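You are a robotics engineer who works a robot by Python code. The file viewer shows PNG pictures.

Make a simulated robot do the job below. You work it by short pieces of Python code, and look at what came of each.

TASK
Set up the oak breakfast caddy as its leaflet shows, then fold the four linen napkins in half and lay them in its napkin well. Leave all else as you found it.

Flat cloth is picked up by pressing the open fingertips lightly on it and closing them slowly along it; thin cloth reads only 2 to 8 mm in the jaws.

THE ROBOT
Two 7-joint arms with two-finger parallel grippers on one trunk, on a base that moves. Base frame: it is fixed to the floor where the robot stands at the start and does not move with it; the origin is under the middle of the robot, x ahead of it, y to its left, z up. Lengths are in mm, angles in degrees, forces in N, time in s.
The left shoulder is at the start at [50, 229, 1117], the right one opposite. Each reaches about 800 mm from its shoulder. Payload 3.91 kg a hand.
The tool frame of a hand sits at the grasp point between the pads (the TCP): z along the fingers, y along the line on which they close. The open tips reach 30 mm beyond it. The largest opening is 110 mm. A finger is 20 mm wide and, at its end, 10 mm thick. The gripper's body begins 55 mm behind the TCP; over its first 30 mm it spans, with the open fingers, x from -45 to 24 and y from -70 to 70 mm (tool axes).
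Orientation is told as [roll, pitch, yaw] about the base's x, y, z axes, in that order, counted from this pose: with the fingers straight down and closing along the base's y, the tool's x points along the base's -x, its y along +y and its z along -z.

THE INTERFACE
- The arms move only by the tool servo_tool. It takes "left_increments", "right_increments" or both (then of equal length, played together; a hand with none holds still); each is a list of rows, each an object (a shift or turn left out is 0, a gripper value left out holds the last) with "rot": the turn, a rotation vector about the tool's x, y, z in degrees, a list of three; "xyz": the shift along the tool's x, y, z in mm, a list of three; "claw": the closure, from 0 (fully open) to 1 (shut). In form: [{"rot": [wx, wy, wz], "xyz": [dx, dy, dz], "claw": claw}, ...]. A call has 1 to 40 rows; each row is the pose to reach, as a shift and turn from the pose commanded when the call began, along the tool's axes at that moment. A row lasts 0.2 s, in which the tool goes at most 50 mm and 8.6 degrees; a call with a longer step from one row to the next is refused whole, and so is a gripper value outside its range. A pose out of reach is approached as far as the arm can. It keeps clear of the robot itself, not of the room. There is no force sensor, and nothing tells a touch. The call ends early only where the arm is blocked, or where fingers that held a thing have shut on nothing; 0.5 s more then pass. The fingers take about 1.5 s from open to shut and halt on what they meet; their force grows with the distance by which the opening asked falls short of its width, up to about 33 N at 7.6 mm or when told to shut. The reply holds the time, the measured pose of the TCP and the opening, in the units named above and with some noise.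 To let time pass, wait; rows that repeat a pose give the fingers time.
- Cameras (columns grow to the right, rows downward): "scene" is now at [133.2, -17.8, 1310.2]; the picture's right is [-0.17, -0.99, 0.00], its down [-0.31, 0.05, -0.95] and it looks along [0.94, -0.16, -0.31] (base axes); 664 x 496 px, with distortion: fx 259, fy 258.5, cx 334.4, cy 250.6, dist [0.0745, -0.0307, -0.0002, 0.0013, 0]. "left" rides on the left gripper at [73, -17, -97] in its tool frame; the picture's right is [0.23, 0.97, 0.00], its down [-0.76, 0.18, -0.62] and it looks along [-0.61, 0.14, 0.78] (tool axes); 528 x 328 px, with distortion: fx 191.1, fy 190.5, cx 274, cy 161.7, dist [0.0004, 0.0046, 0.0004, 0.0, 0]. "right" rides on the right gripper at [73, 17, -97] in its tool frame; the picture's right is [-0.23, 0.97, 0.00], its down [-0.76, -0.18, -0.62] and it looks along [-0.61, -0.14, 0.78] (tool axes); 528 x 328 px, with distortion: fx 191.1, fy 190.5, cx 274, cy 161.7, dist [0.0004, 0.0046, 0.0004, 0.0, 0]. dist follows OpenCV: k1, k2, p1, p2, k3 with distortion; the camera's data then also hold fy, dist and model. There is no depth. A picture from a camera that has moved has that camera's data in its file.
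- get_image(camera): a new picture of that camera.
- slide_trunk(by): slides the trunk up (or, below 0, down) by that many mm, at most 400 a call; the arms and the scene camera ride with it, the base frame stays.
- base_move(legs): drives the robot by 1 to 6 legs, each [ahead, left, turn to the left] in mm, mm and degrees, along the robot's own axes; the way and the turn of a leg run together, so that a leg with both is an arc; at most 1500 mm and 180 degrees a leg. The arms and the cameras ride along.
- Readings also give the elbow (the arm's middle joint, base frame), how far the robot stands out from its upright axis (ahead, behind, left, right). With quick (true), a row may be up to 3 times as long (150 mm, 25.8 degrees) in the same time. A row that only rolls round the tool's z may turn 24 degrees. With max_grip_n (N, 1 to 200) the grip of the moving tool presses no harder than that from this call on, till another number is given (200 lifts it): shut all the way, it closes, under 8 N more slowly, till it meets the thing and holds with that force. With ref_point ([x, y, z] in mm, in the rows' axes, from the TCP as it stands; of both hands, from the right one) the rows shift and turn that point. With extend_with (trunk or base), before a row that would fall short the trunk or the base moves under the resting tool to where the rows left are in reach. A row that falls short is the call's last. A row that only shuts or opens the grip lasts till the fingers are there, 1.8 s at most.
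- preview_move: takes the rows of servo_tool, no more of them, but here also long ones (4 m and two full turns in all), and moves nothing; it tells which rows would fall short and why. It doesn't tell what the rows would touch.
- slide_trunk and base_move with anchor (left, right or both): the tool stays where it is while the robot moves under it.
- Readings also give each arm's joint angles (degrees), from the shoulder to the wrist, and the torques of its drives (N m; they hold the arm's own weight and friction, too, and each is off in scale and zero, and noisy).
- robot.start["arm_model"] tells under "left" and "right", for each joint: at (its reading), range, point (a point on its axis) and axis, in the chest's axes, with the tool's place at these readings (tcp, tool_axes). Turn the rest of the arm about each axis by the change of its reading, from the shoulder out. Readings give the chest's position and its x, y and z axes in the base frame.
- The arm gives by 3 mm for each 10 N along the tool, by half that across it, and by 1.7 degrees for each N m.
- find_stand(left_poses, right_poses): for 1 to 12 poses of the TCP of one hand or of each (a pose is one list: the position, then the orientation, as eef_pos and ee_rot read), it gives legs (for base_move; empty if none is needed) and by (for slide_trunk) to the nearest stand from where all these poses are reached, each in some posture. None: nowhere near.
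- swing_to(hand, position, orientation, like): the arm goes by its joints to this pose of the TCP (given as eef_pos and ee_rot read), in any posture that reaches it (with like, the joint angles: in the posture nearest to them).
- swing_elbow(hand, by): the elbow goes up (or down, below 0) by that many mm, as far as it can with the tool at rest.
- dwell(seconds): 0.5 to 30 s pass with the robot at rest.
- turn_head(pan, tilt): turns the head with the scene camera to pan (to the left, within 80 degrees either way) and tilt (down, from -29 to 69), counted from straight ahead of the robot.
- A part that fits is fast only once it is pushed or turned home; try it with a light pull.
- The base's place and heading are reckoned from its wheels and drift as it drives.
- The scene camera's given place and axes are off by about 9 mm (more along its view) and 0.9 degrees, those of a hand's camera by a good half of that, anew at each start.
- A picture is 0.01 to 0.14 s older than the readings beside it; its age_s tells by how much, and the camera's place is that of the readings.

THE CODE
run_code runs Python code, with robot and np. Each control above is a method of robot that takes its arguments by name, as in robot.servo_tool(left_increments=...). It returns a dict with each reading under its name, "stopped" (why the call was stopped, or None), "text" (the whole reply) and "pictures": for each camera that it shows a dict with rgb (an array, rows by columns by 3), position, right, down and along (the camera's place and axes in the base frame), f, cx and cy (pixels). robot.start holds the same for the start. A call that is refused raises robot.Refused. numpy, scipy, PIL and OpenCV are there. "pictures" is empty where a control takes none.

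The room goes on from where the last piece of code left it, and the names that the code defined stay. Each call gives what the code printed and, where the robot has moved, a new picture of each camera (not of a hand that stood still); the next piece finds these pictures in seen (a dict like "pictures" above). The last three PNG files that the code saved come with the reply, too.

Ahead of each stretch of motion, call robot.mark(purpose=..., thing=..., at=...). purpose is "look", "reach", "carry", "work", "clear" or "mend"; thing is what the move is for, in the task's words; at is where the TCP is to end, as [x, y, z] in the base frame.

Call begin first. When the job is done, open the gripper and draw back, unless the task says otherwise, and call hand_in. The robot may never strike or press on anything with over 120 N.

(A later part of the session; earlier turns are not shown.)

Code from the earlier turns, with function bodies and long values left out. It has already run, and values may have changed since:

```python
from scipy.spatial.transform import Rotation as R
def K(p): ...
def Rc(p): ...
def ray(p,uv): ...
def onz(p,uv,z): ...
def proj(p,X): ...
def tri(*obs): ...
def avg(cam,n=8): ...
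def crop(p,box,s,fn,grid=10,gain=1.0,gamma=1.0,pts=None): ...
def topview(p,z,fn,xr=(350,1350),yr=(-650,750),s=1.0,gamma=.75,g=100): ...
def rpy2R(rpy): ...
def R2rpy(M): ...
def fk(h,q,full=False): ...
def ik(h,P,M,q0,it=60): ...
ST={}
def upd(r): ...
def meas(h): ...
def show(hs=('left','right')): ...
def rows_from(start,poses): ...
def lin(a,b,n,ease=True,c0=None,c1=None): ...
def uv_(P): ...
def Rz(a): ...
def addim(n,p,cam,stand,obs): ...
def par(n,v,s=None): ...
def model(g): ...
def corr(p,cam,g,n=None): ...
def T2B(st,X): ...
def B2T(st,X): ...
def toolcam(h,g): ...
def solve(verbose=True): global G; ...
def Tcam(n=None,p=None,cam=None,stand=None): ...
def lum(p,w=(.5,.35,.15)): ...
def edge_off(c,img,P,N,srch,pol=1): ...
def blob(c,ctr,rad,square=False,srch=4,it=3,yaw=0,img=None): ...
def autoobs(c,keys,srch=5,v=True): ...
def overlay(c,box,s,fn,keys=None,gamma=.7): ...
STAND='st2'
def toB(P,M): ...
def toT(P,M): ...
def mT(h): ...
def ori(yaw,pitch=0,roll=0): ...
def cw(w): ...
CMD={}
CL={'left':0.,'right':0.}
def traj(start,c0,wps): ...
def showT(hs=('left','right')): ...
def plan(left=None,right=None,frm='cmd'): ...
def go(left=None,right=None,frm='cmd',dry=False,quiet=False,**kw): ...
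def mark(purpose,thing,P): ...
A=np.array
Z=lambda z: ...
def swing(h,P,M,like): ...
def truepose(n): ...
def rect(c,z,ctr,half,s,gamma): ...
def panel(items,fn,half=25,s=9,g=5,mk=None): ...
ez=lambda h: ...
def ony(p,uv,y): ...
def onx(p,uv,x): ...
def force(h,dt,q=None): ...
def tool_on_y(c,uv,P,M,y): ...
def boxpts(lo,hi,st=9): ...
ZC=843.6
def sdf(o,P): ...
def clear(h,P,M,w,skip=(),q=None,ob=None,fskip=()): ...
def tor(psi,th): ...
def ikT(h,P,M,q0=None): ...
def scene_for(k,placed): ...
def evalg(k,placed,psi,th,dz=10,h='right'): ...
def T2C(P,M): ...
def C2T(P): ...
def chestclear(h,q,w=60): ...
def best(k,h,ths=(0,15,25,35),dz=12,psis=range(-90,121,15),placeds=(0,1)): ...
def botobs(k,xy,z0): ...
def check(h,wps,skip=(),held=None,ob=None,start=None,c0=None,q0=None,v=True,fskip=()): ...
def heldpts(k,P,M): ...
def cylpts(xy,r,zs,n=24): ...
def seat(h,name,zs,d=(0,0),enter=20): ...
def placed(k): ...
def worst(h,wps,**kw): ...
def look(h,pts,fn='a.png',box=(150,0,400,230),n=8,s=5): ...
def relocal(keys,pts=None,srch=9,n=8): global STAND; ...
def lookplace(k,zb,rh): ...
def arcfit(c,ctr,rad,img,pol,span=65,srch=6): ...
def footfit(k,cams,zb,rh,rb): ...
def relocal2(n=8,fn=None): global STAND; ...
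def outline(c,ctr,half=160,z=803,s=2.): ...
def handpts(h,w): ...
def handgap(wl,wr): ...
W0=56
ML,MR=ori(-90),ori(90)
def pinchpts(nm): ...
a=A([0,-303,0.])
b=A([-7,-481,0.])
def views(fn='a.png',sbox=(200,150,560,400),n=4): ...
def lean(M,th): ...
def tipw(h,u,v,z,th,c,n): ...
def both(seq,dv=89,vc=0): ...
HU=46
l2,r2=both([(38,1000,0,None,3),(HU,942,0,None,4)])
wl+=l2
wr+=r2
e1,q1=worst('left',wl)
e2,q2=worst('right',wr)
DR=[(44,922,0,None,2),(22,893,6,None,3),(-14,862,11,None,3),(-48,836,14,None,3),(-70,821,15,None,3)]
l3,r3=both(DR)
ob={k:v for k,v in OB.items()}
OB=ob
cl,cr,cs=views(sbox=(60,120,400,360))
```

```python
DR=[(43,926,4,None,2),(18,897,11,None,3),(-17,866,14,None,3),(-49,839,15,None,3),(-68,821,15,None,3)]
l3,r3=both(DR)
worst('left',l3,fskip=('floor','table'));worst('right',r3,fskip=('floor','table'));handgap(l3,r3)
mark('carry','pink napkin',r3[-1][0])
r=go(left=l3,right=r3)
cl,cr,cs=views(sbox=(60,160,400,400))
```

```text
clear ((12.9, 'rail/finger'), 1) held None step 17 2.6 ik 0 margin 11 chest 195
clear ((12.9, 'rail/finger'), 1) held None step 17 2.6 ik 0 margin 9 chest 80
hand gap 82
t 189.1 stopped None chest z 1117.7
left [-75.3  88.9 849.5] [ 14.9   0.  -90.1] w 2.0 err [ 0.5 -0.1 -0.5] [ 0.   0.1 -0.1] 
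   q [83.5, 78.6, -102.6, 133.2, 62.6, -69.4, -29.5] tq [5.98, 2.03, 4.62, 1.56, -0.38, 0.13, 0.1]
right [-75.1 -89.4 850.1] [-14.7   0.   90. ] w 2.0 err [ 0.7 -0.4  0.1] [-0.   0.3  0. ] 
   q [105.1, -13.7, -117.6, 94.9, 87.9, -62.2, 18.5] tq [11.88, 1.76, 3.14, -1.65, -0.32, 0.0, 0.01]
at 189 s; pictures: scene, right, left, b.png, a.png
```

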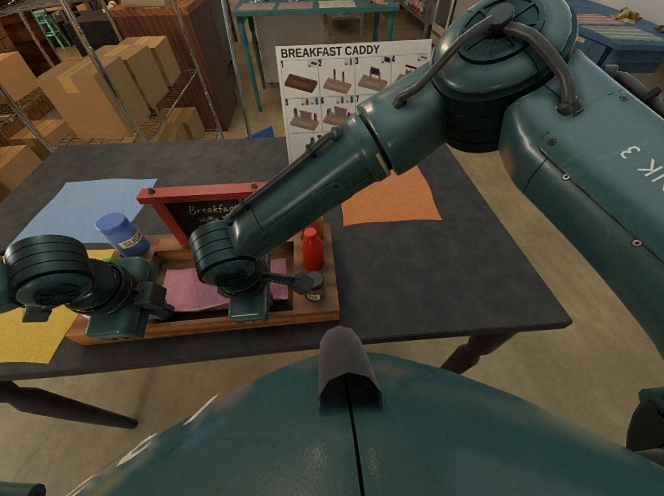

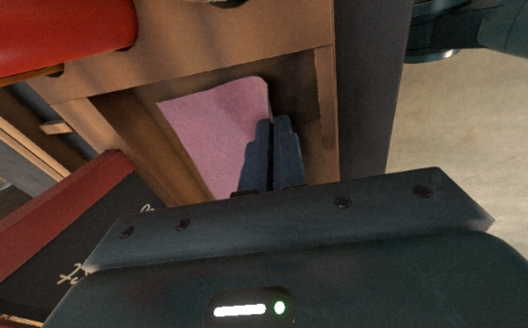

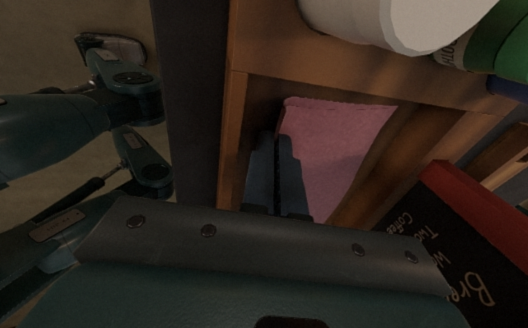

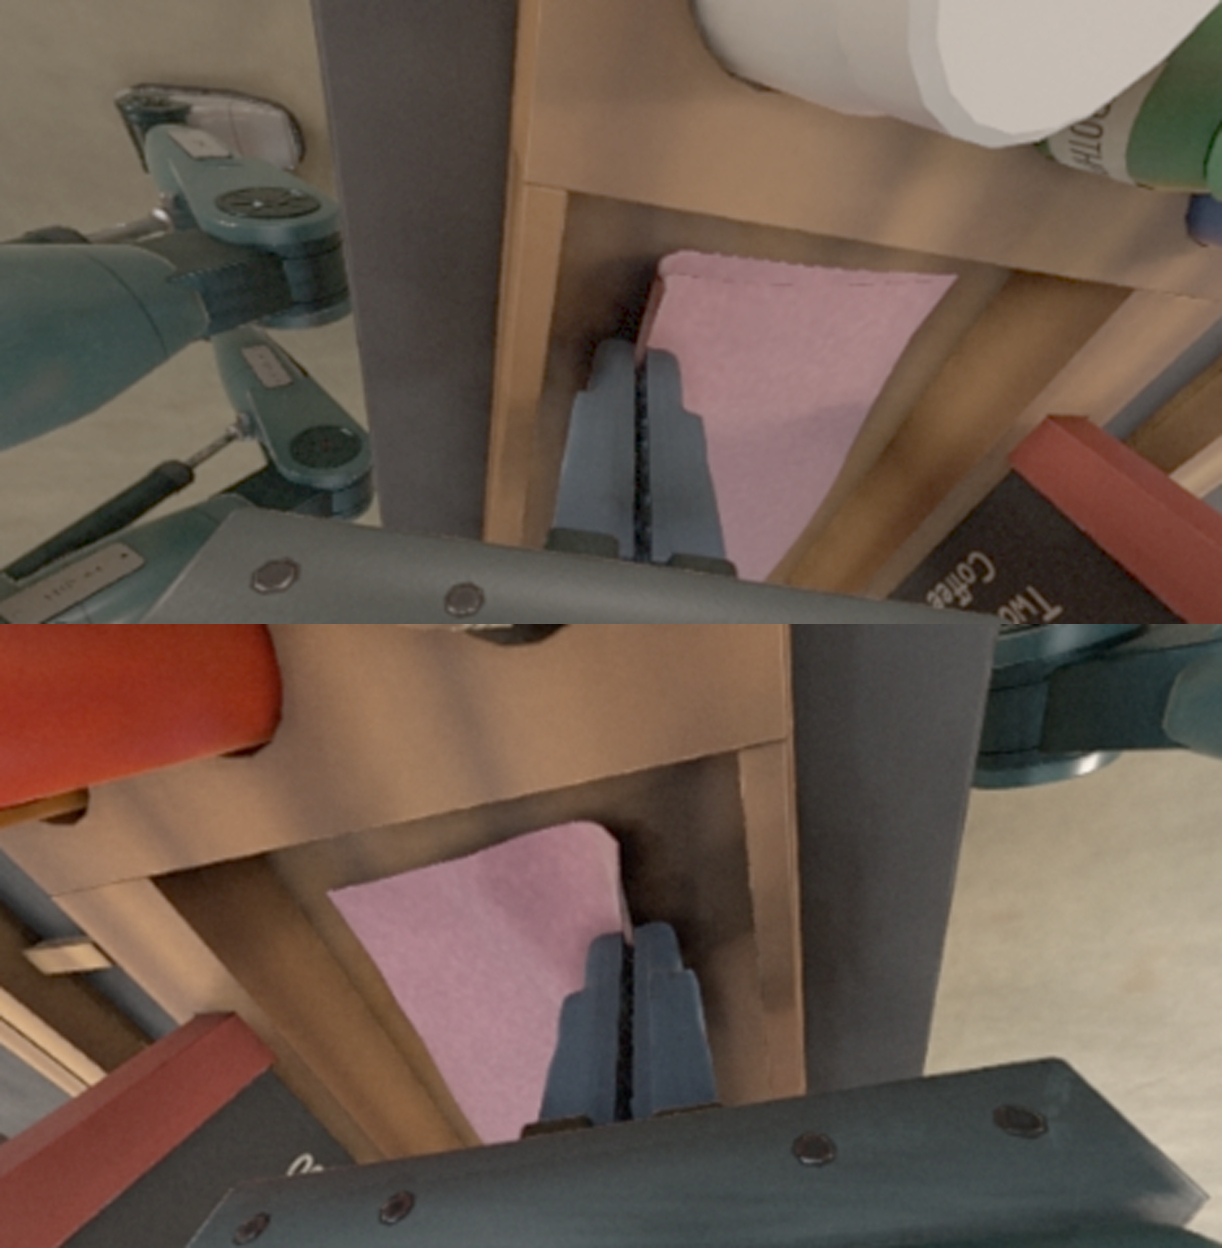

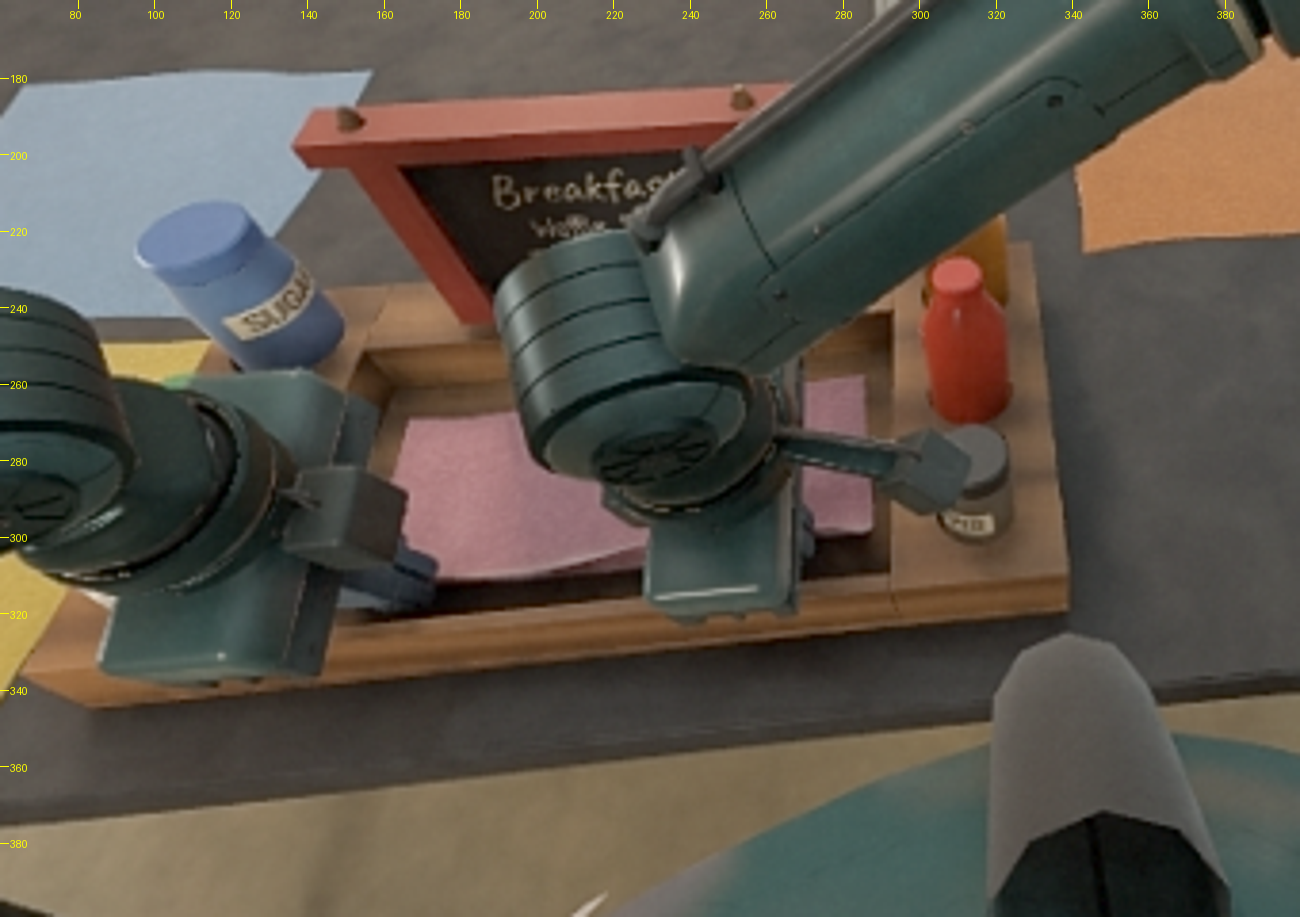

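```python
print('free corners',onz(cl,(398,106),812).round(),onz(cr,(156,102),812).round())
def release_wps(u,z,th,w=20):
    return both([(u,z,th,cw(w),2),(u-9,z+36,th,None,3)])
l4,r4=release_wps(-68,821,15)
l4+=[(A([-60,60,1000.]),lean(ML,5),cw(W0),5),(A([50,-186,1035.]),ML,None,8)]
r4+=[(A([-60,-118,1000.]),lean(MR,5),cw(W0),5),(A([50,-366,1035.]),MR,None,8)]
for w in(l4,r4): w.insert(0,(None,None,cw(20),1));w[1]=(None,None,None,1)
worst('left',l4,fskip=('floor','table'));worst('right',r4,fskip=('floor','table'));handgap(l4,r4)
mark('clear','pink napkin',r4[-1][0])
r=go(left=l4,right=r4)
cl,cr,cs=views(sbox=(100,220,320,350))
topview(cs,813,'c.png',xr=(-130,90),yr=(-170,170),s=3.5,g=20);
```

```text
free corners [ 40. 128. 812.] [  37. -120.  812.]
clear ((3.1, 'cf/finger'), 1) held None step 45 2.7 ik 0 margin 7 chest 187
clear ((3.1, 'cf/finger'), 1) held None step 45 2.7 ik 0 margin 9 chest 73
hand gap 82
t 193.4 stopped None chest z 1119.0
left [  50.8 -186.9 1034.4] [ -0.4   0.2 -90. ] w 56.4 err [ 0.8 -0.9 -0.6] [0.2 0.4 0. ] 
   q [103.0, 14.4, -89.1, 79.8, 102.0, -96.6, -23.4] tq [14.64, 1.6, 5.94, -0.64, -0.2, 0.03, 0.16]
right [  50.7 -367.2 1034.8] [ 0.1  0.  90.3] w 56.4 err [ 0.7 -1.2 -0.2] [-0.   0.1  0.3] 
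   q [113.6, 34.7, -103.9, 91.3, 109.3, -89.6, -36.6] tq [14.03, -1.53, 3.75, -1.9, -0.17, -0.06, 0.02]
at 193 s; pictures: scene, right, left, b.png, a.png, c.png
```

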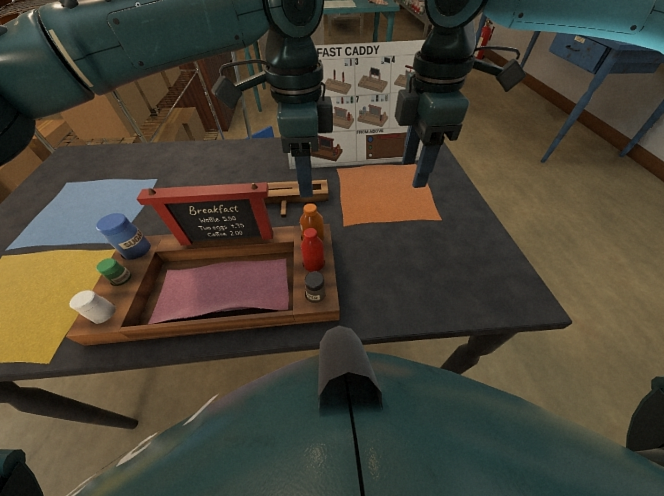

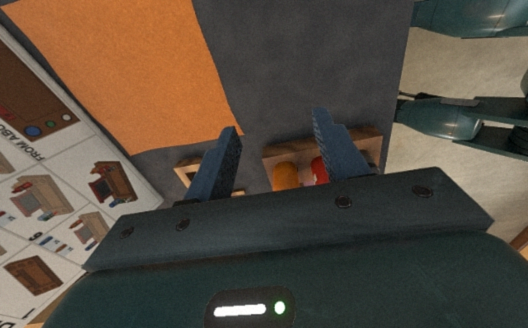

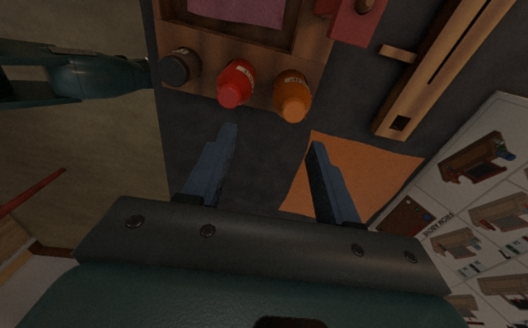

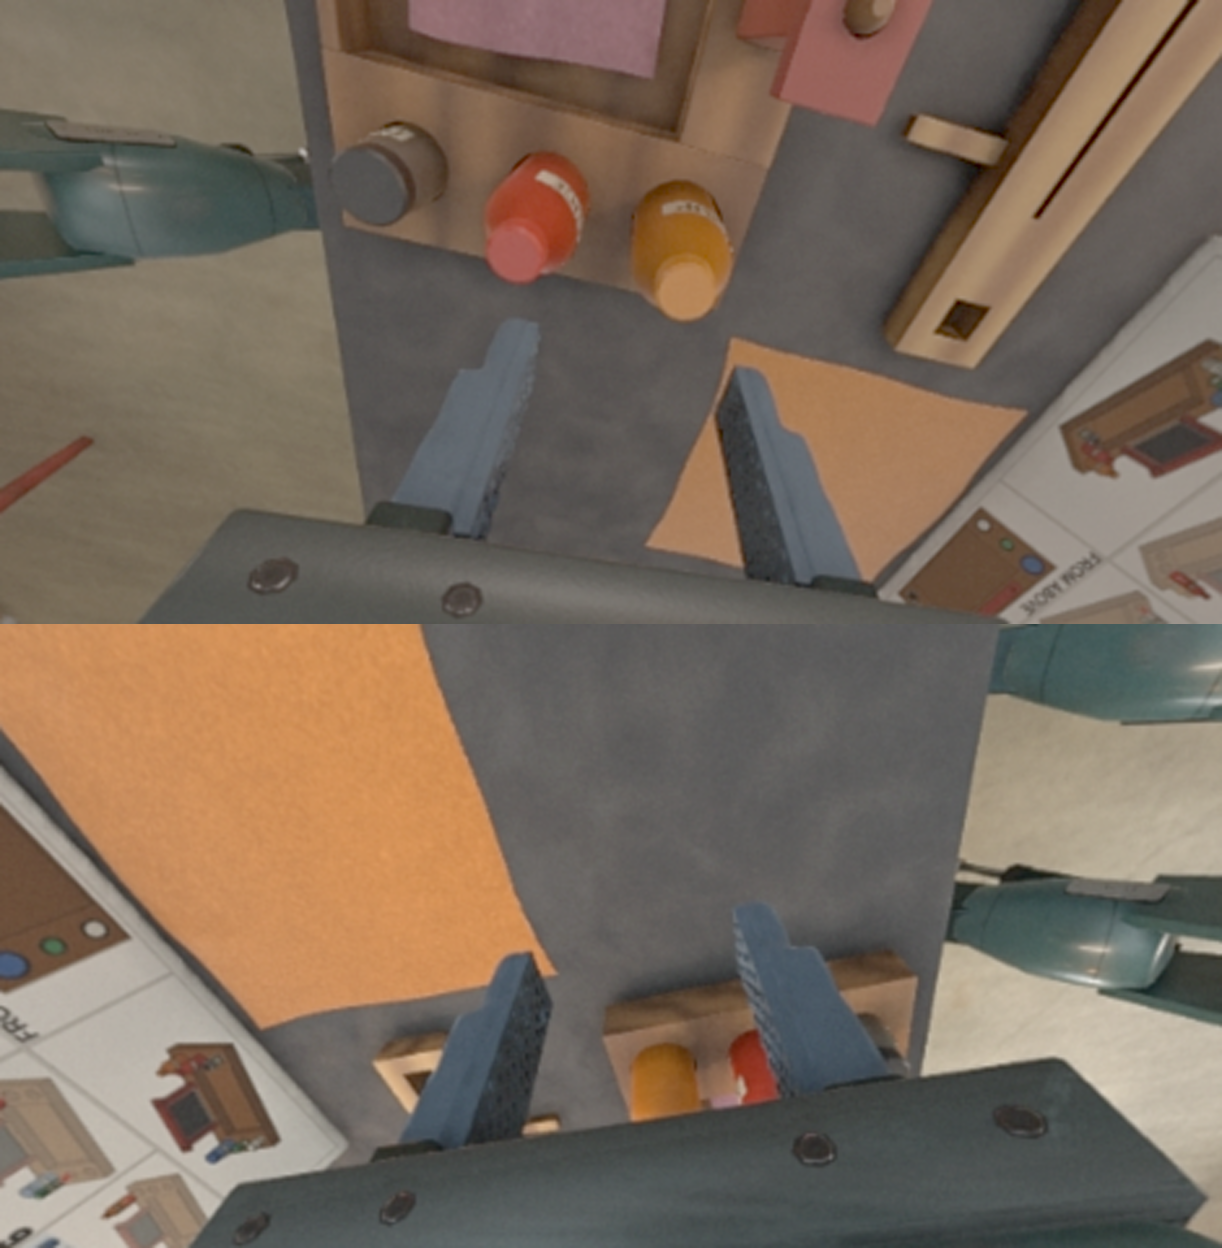

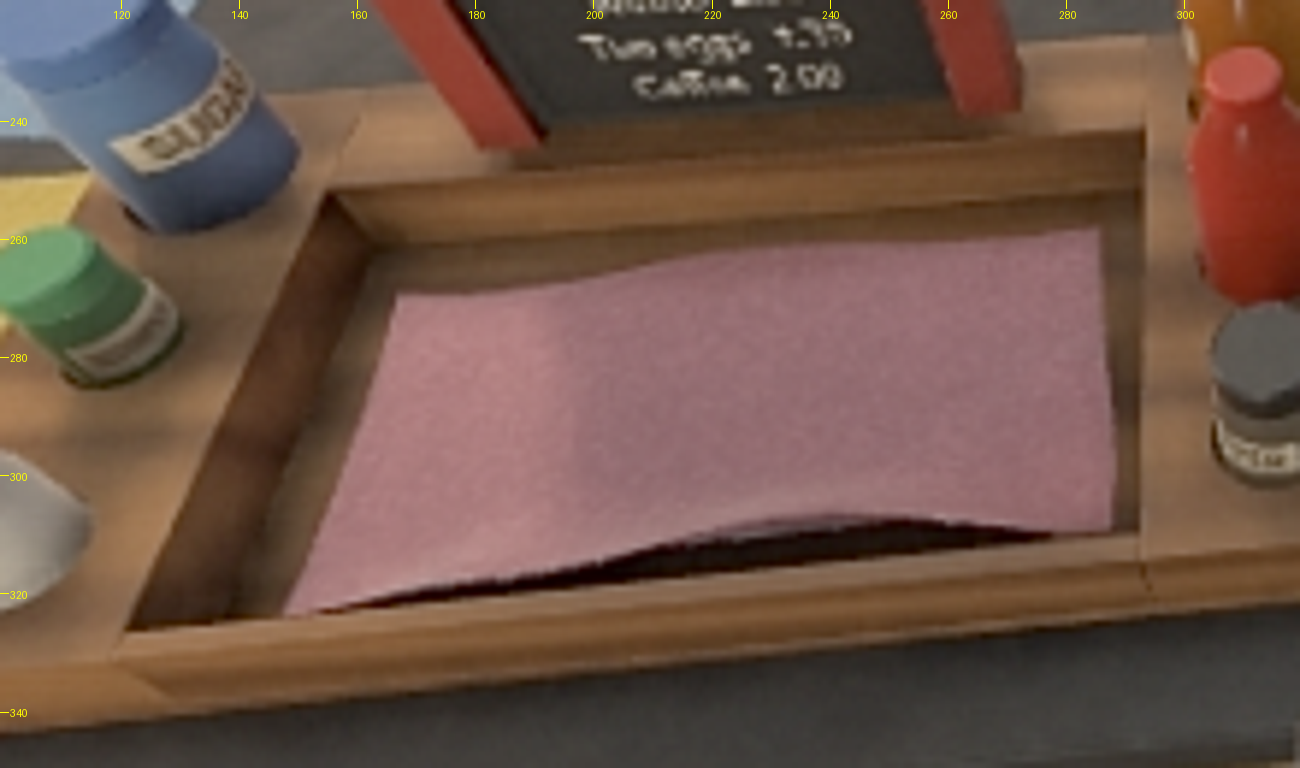

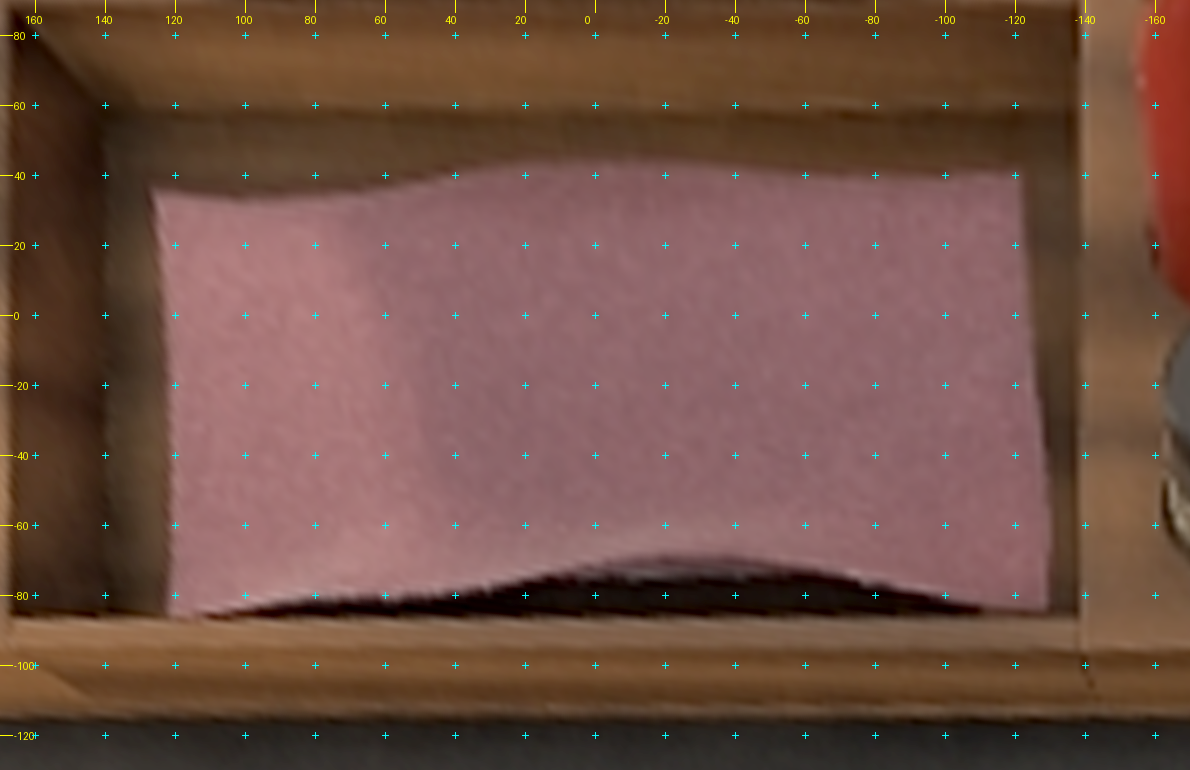

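```python
D=89
a,b=pinchpts('orange')
mark('reach','orange napkin',b+Z(831))
r=upd(robot.base_move(legs=[[118,-108,0]]));print(r['stopped'])
cs=relocal2()
overlay(cs,(0,150,470,400),2.8,'a.png',keys=['cNL','cNR','cFR','wNL','wFL','wNR','wFR','rFR','rNR','n_oNL','n_oNR','n_oFL'])
wl=[(a+A([-15,0,950]),ML,None,5),(a+Z(868),None,None,4)];wr=[(b+A([-15,0,950]),MR,None,5),(b+Z(868),None,None,4)]
worst('left',wl+[(a+Z(831),None,None,3)],fskip=('table',));worst('right',wr+[(b+Z(831),None,None,3)],fskip=('table',))
```

```text
None
stand shift [-0.57  0.48 -0.12] inliers 45 of 64
robot in T [-317.6 -314.9 1118.9] -0.77
clear ((37.8, 'dowR/arm'), 12) held None step 28 0.0 ik 0 margin 19 chest 168
clear ((84.6, 'table/body'), 12) held None step 27 0.1 ik 0 margin 26 chest 232
at 195 s; pictures: scene, right, left, a.png
```

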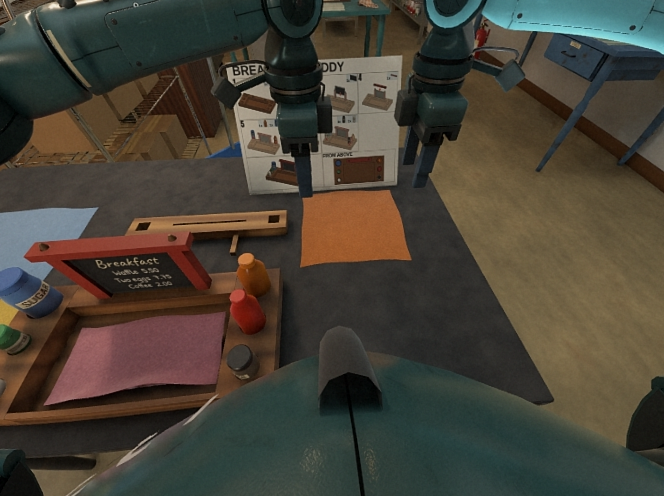

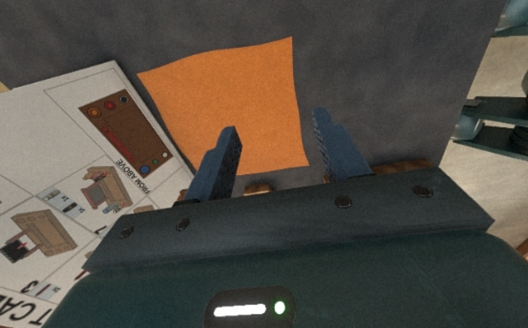

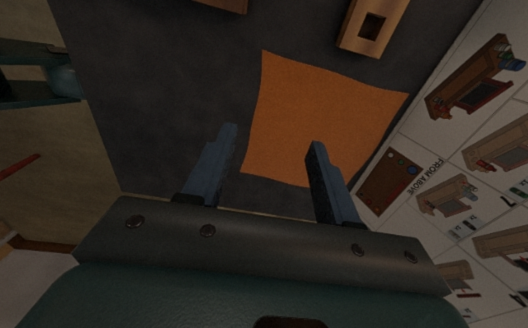

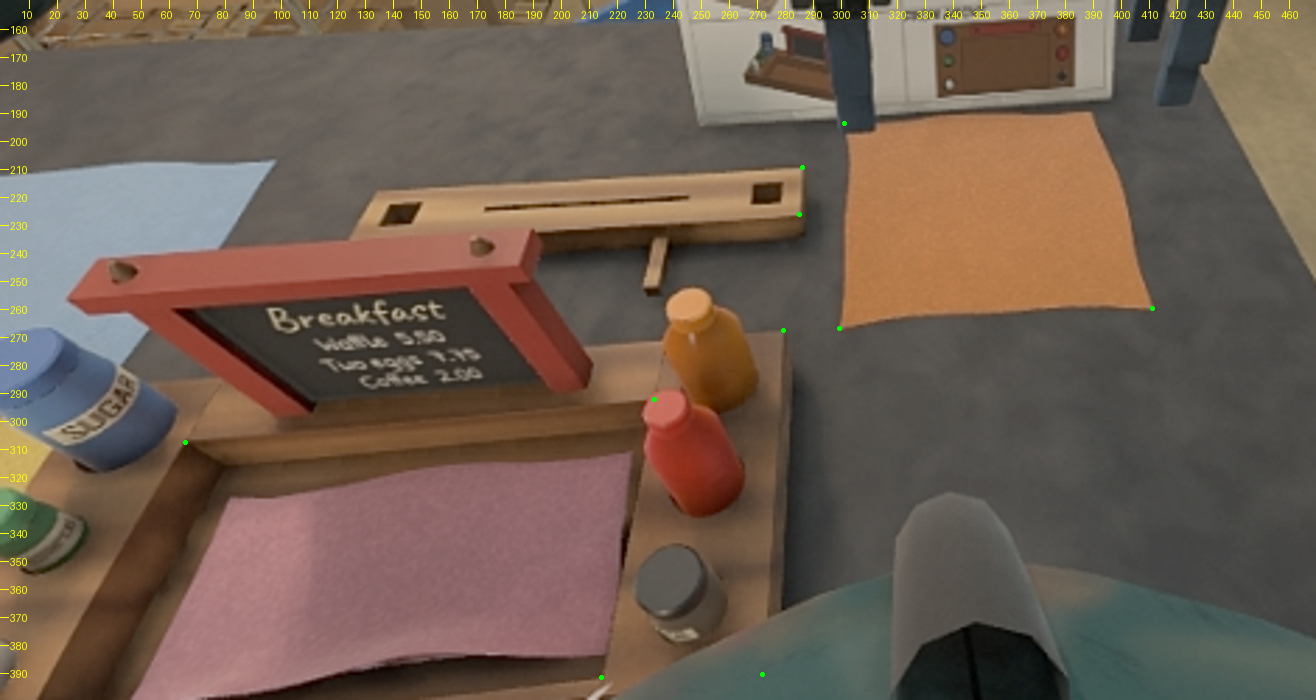

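```python
cl=Tcam(p=avg('left',4),cam='left',stand=STAND);cr=Tcam(p=avg('right',4),cam='right',stand=STAND)
Lc=A([onz(cl,p,803) for p in[(262,50),(408,94)]]);Rc_=A([onz(cr,p,803) for p in[(138,73),(292,37)]]);print(Lc.round(1),Rc_.round(1))
vc=(Lc[:,1].mean()+Rc_[:,1].mean())/2-2
a=A([Lc[:,0].mean()+2.4,vc+D,0]);b=A([Rc_[:,0].mean()+2.7,vc-D,0]);print(a,b)
def pinch(nm,a,b,first,zp=831.7):
    mark('reach',nm+' napkin',b+Z(zp))
    r=go(left=first(a,ML)+[(a+Z(843),None,None,4),(a+Z(zp),None,None,3)],right=first(b,MR)+[(b+Z(843),None,None,4),(b+Z(zp),None,None,3)])
    zs={}
    for h in('left','right'):
        e=ez(h);zs[h]=(mT(h)[0][2]-2.3) if e>1 else zp-2.5
    mark('work',nm+' napkin',b+Z(zs['right']))
    for attempt in range(3):
        n=max(1,int(round((110*(1-CL['left'])-13)/6)))
        r=go(left=[(a+Z(zs['left']),ML,None,1),(None,None,cw(13),n),(None,None,1,1)],right=[(b+Z(zs['right']),MR,None,1),(None,None,cw(13),n),(None,None,1,1)],quiet=True)
        if not r['stopped']: break
        for h in('left','right'): CMD[h]=mT(h);CL[h]=cw(max(19,ST[h+'_gripper_width']))
    showT()
assert abs(a[0]-265)<8 and abs(b[0]-260)<8 and abs(vc+390)<8
pinch('orange',a,b,lambda p,M:[(p+A([-15,0,945]),M,None,5)])
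cl,cr,cs=views(sbox=(240,140,480,310))
```

```text
[[ 140.  -265.   803. ]
 [ 390.9 -273.8  803. ]] [[ 381.5 -515.   803. ]
 [ 132.7 -507.9  803. ]]
[ 267.85627097 -303.41728839    0.        ] [ 259.81148238 -481.41728839    0.        ]
t 198.4 stopped None chest z 1117.0
left [ 267.8 -304.2  835.4] [  0.4   0.3 -90. ] w 56.1 err [-0.1 -0.8  3.7] [ 0.3 -0.4  0. ] 
   q [82.8, -0.7, -96.8, 42.6, 89.6, -80.1, -45.6] tq [12.86, 0.34, 2.59, 0.3, -0.11, 0.37, 0.09]
right [ 259.8 -481.4  834.2] [-0.4 -0.1 90.1] w 55.4 err [0.  0.  2.5] [ 0.1 -0.4  0.1] 
   q [90.6, 22.0, -110.8, 63.1, 99.9, -71.7, -51.2] tq [15.11, -0.89, 2.35, -1.1, 0.21, -0.43, -0.04]
t 206.6 stopped None chest z 1117.0
left [ 268.8 -303.5  835.5] [  0.1   0.1 -89.9] w 1.7 err [ 1.  -0.1  2.4] [ 0.1 -0.1  0.1] 
   q [82.7, -0.8, -96.5, 42.0, 89.7, -80.4, -46.1] tq [13.49, -0.15, 2.84, 0.45, 0.18, -0.39, 0.12]
right [ 260.1 -481.3  834.1] [ 0.  0. 90.] w 2.0 err [0.3 0.1 2.2] [ 0. -0.  0.] 
   q [90.4, 21.8, -110.5, 62.6, 100.1, -72.2, -51.4] tq [15.26, -0.05, 2.57, -1.14, -0.13, 0.02, -0.01]
at 207 s; pictures: scene, right, left, b.png, a.png
```

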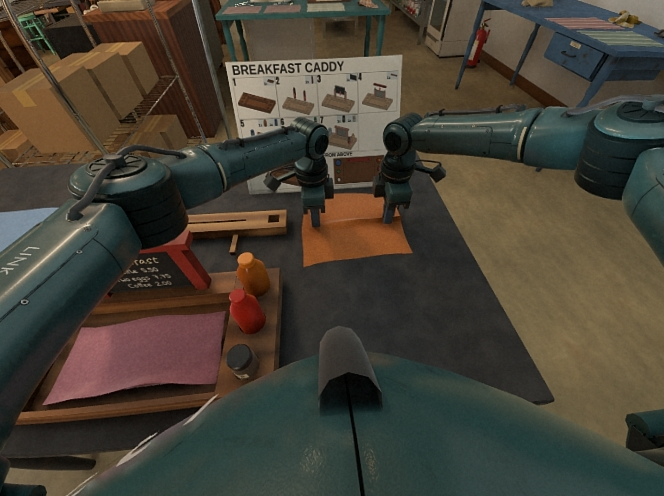

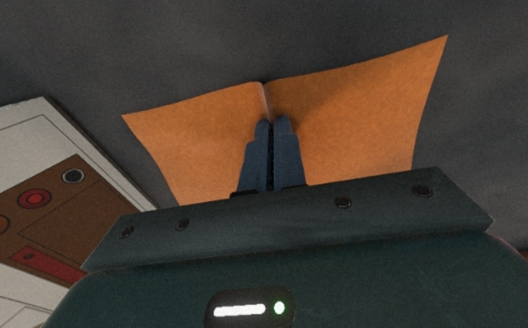

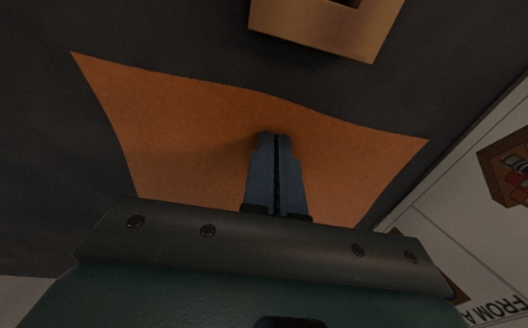

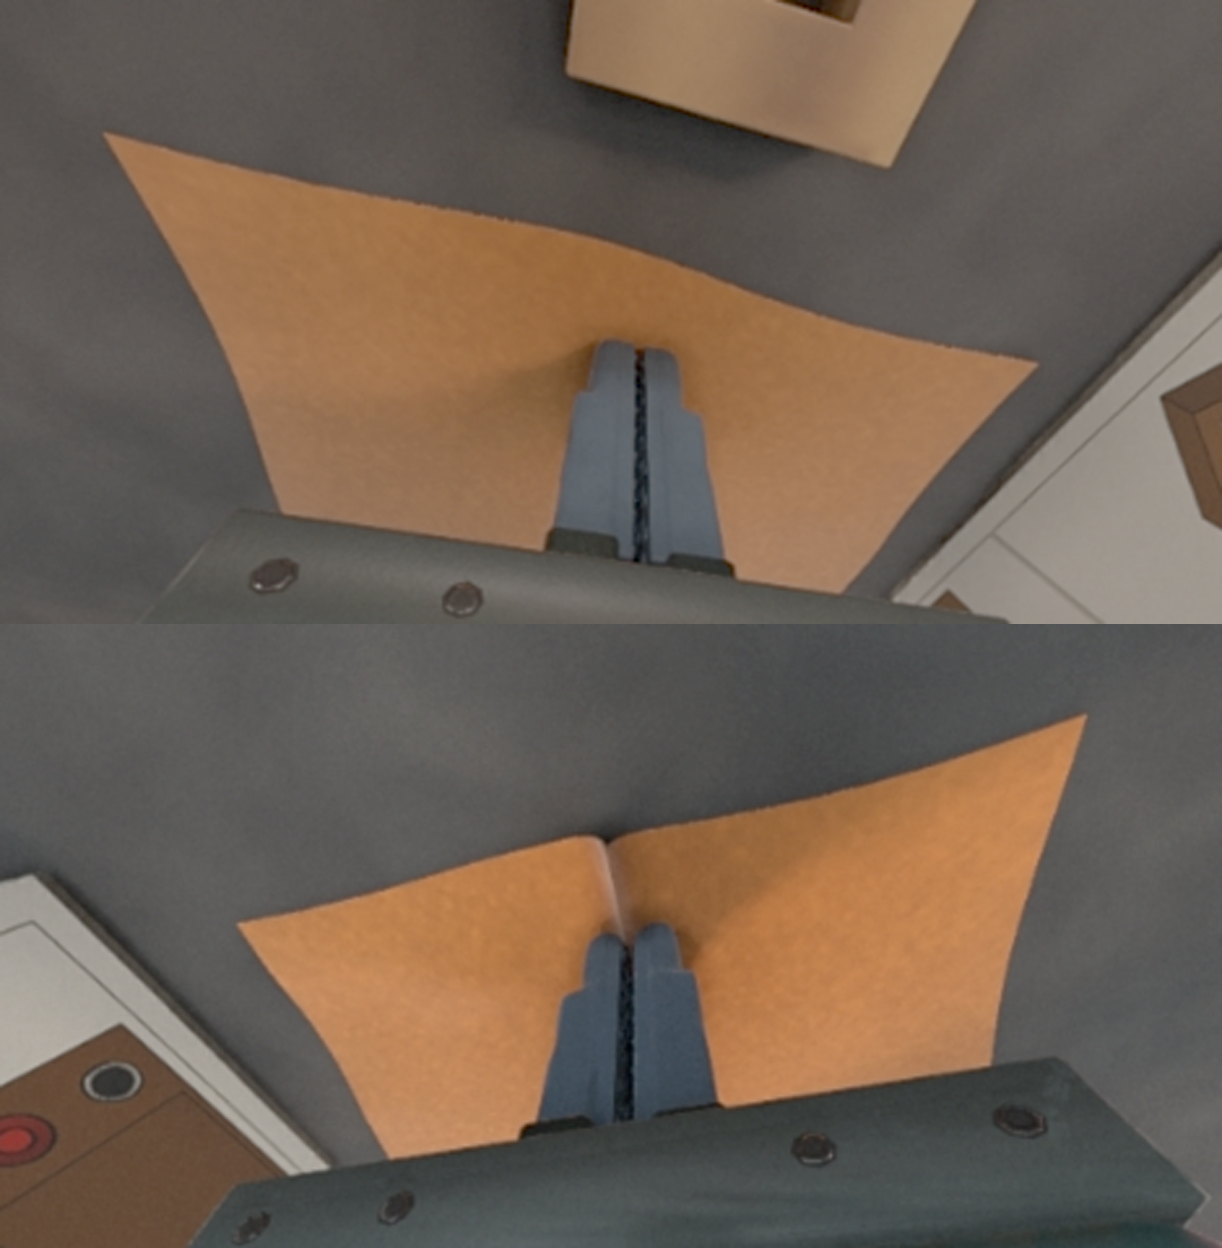

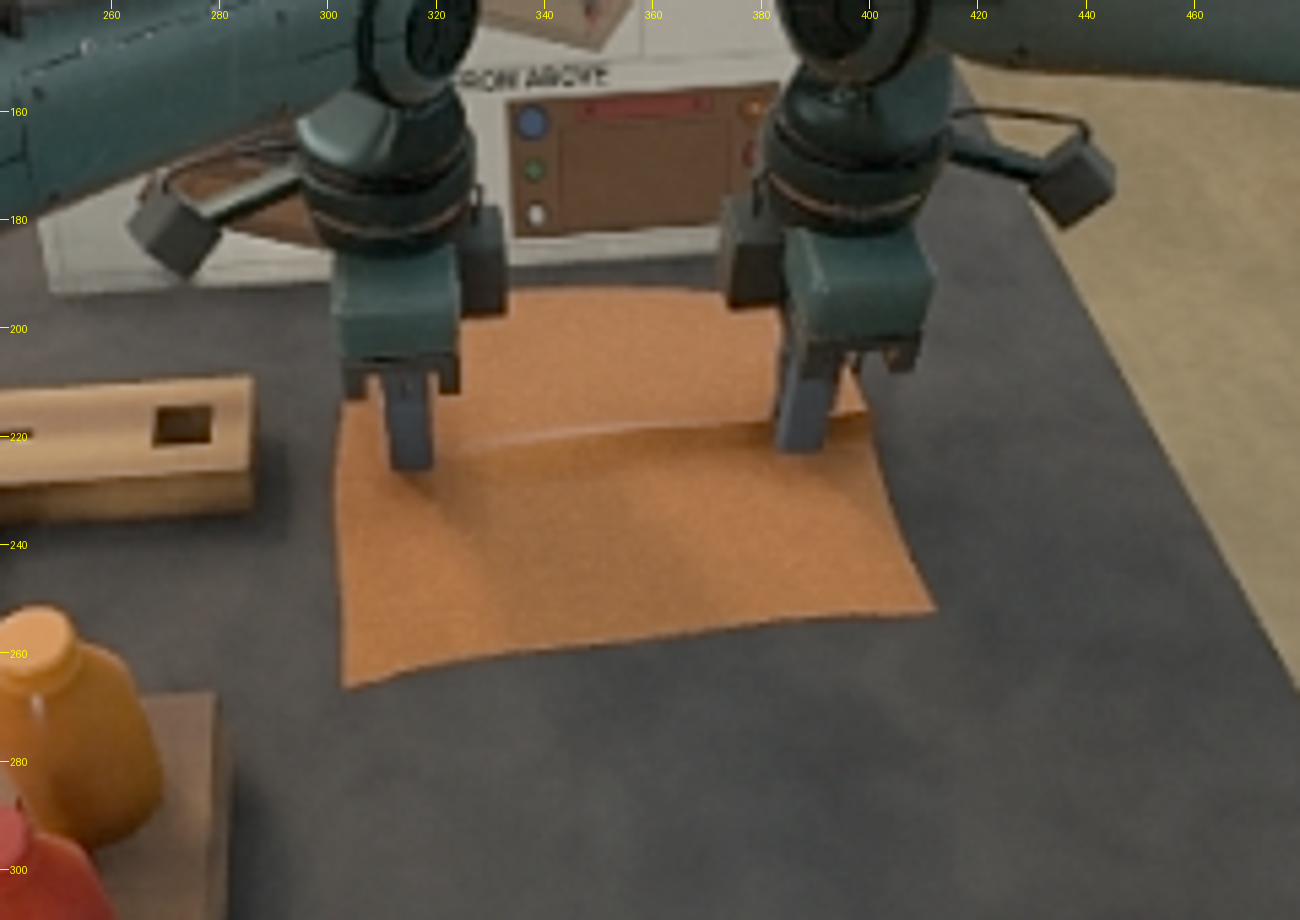

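```python
mark('mend','orange napkin',a+Z(850))
r=go(left=[(a+Z(845),None,None,1),(a+Z(852),None,cw(W0),3)])
cl,cr,cs=views(sbox=(240,140,480,310))
```

```text
t 207.6 stopped None chest z 1119.3
left [ 267.2 -303.9  852.6] [  0.2   0.2 -89.9] w 56.1 err [-0.7 -0.5  0.6] [ 0.2 -0.2  0.1] 
   q [84.8, 0.0, -97.4, 44.2, 91.4, -81.1, -44.9] tq [16.42, -0.08, 4.05, -0.41, -0.09, -0.14, 0.05]
at 208 s; pictures: scene, left, b.png, a.png
```

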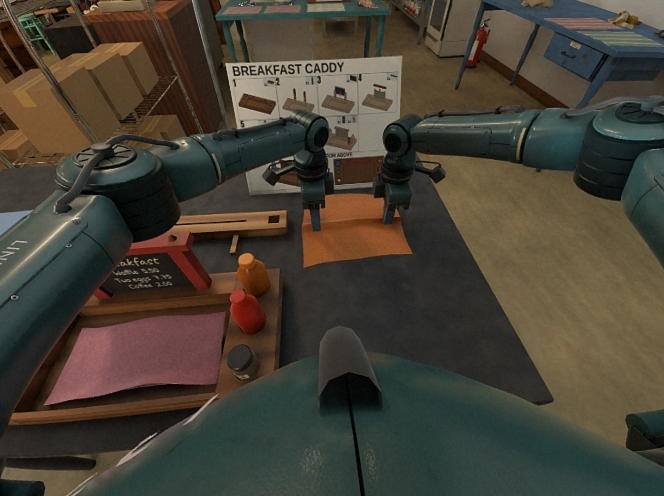

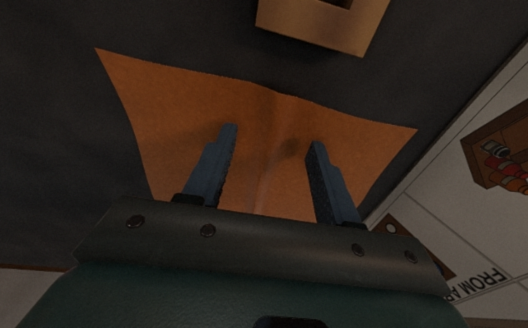

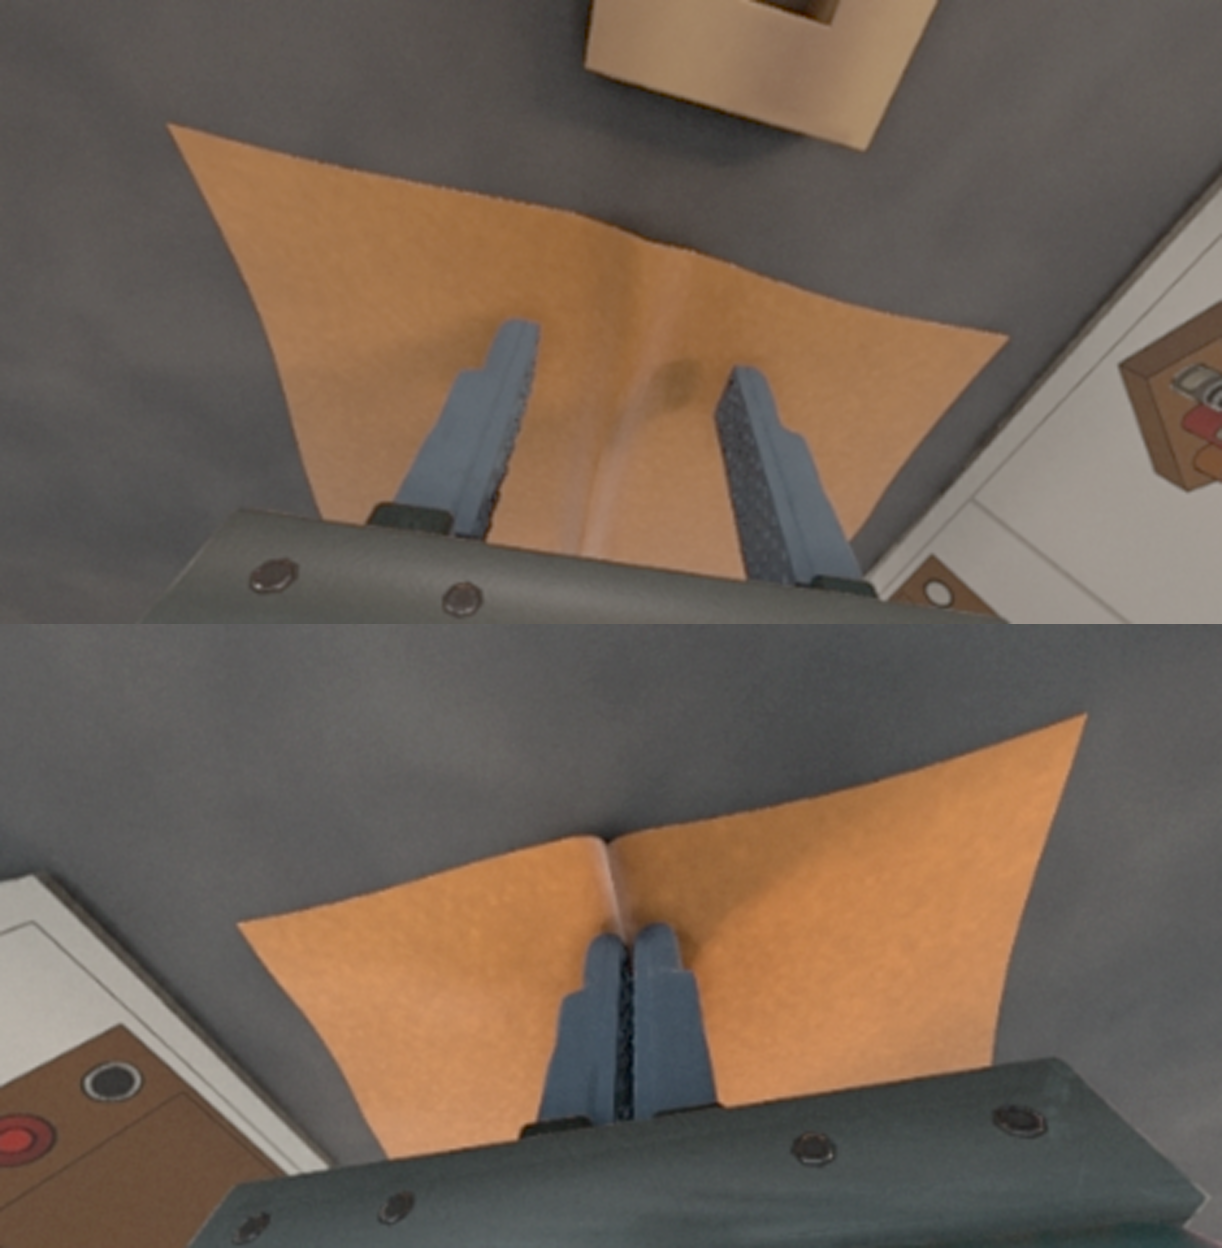

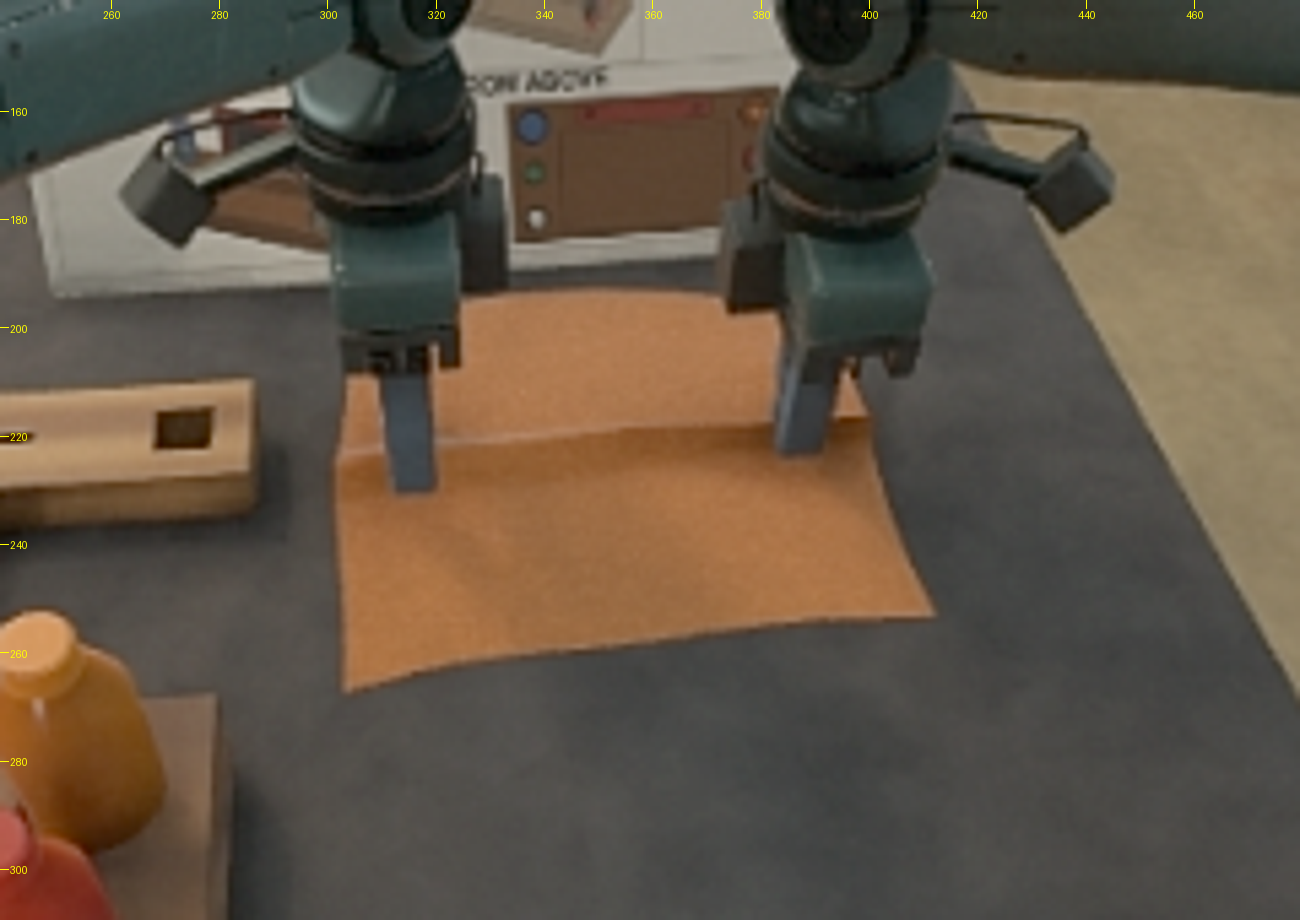

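```python
Lc=A([onz(cl,p,803) for p in[(94,47.5),(418,129)]]);print(Lc.round(1),onz(cl,(275,130),812).round(1))
a=A([Lc[:,0].mean()+2.4+.5,a[1],0]);print(a)
mark('mend','orange napkin',a+Z(833))
r=go(left=[(a+Z(832.3),None,None,3),(None,None,cw(13),9),(None,None,1,1)])
cl,cr,cs=views(sbox=(240,140,480,310))
```

```text
[[ 139.6 -270.6  803. ]
 [ 385.9 -274.5  803. ]] [ 268. -298.  812.]
[ 265.67832717 -303.41728839    0.        ]
t 217.0 stopped None chest z 1119.3
left [ 265.3 -304.1  835.3] [  0.    0.2 -89.9] w 4.4 err [-0.4 -0.7  3. ] [0.2 0.  0.1] 
   q [82.8, -0.4, -97.3, 43.1, 90.3, -80.0, -45.3] tq [13.62, 0.31, 2.83, -0.29, -0.31, 0.44, 0.09]
at 217 s; pictures: scene, left, b.png, a.png
```

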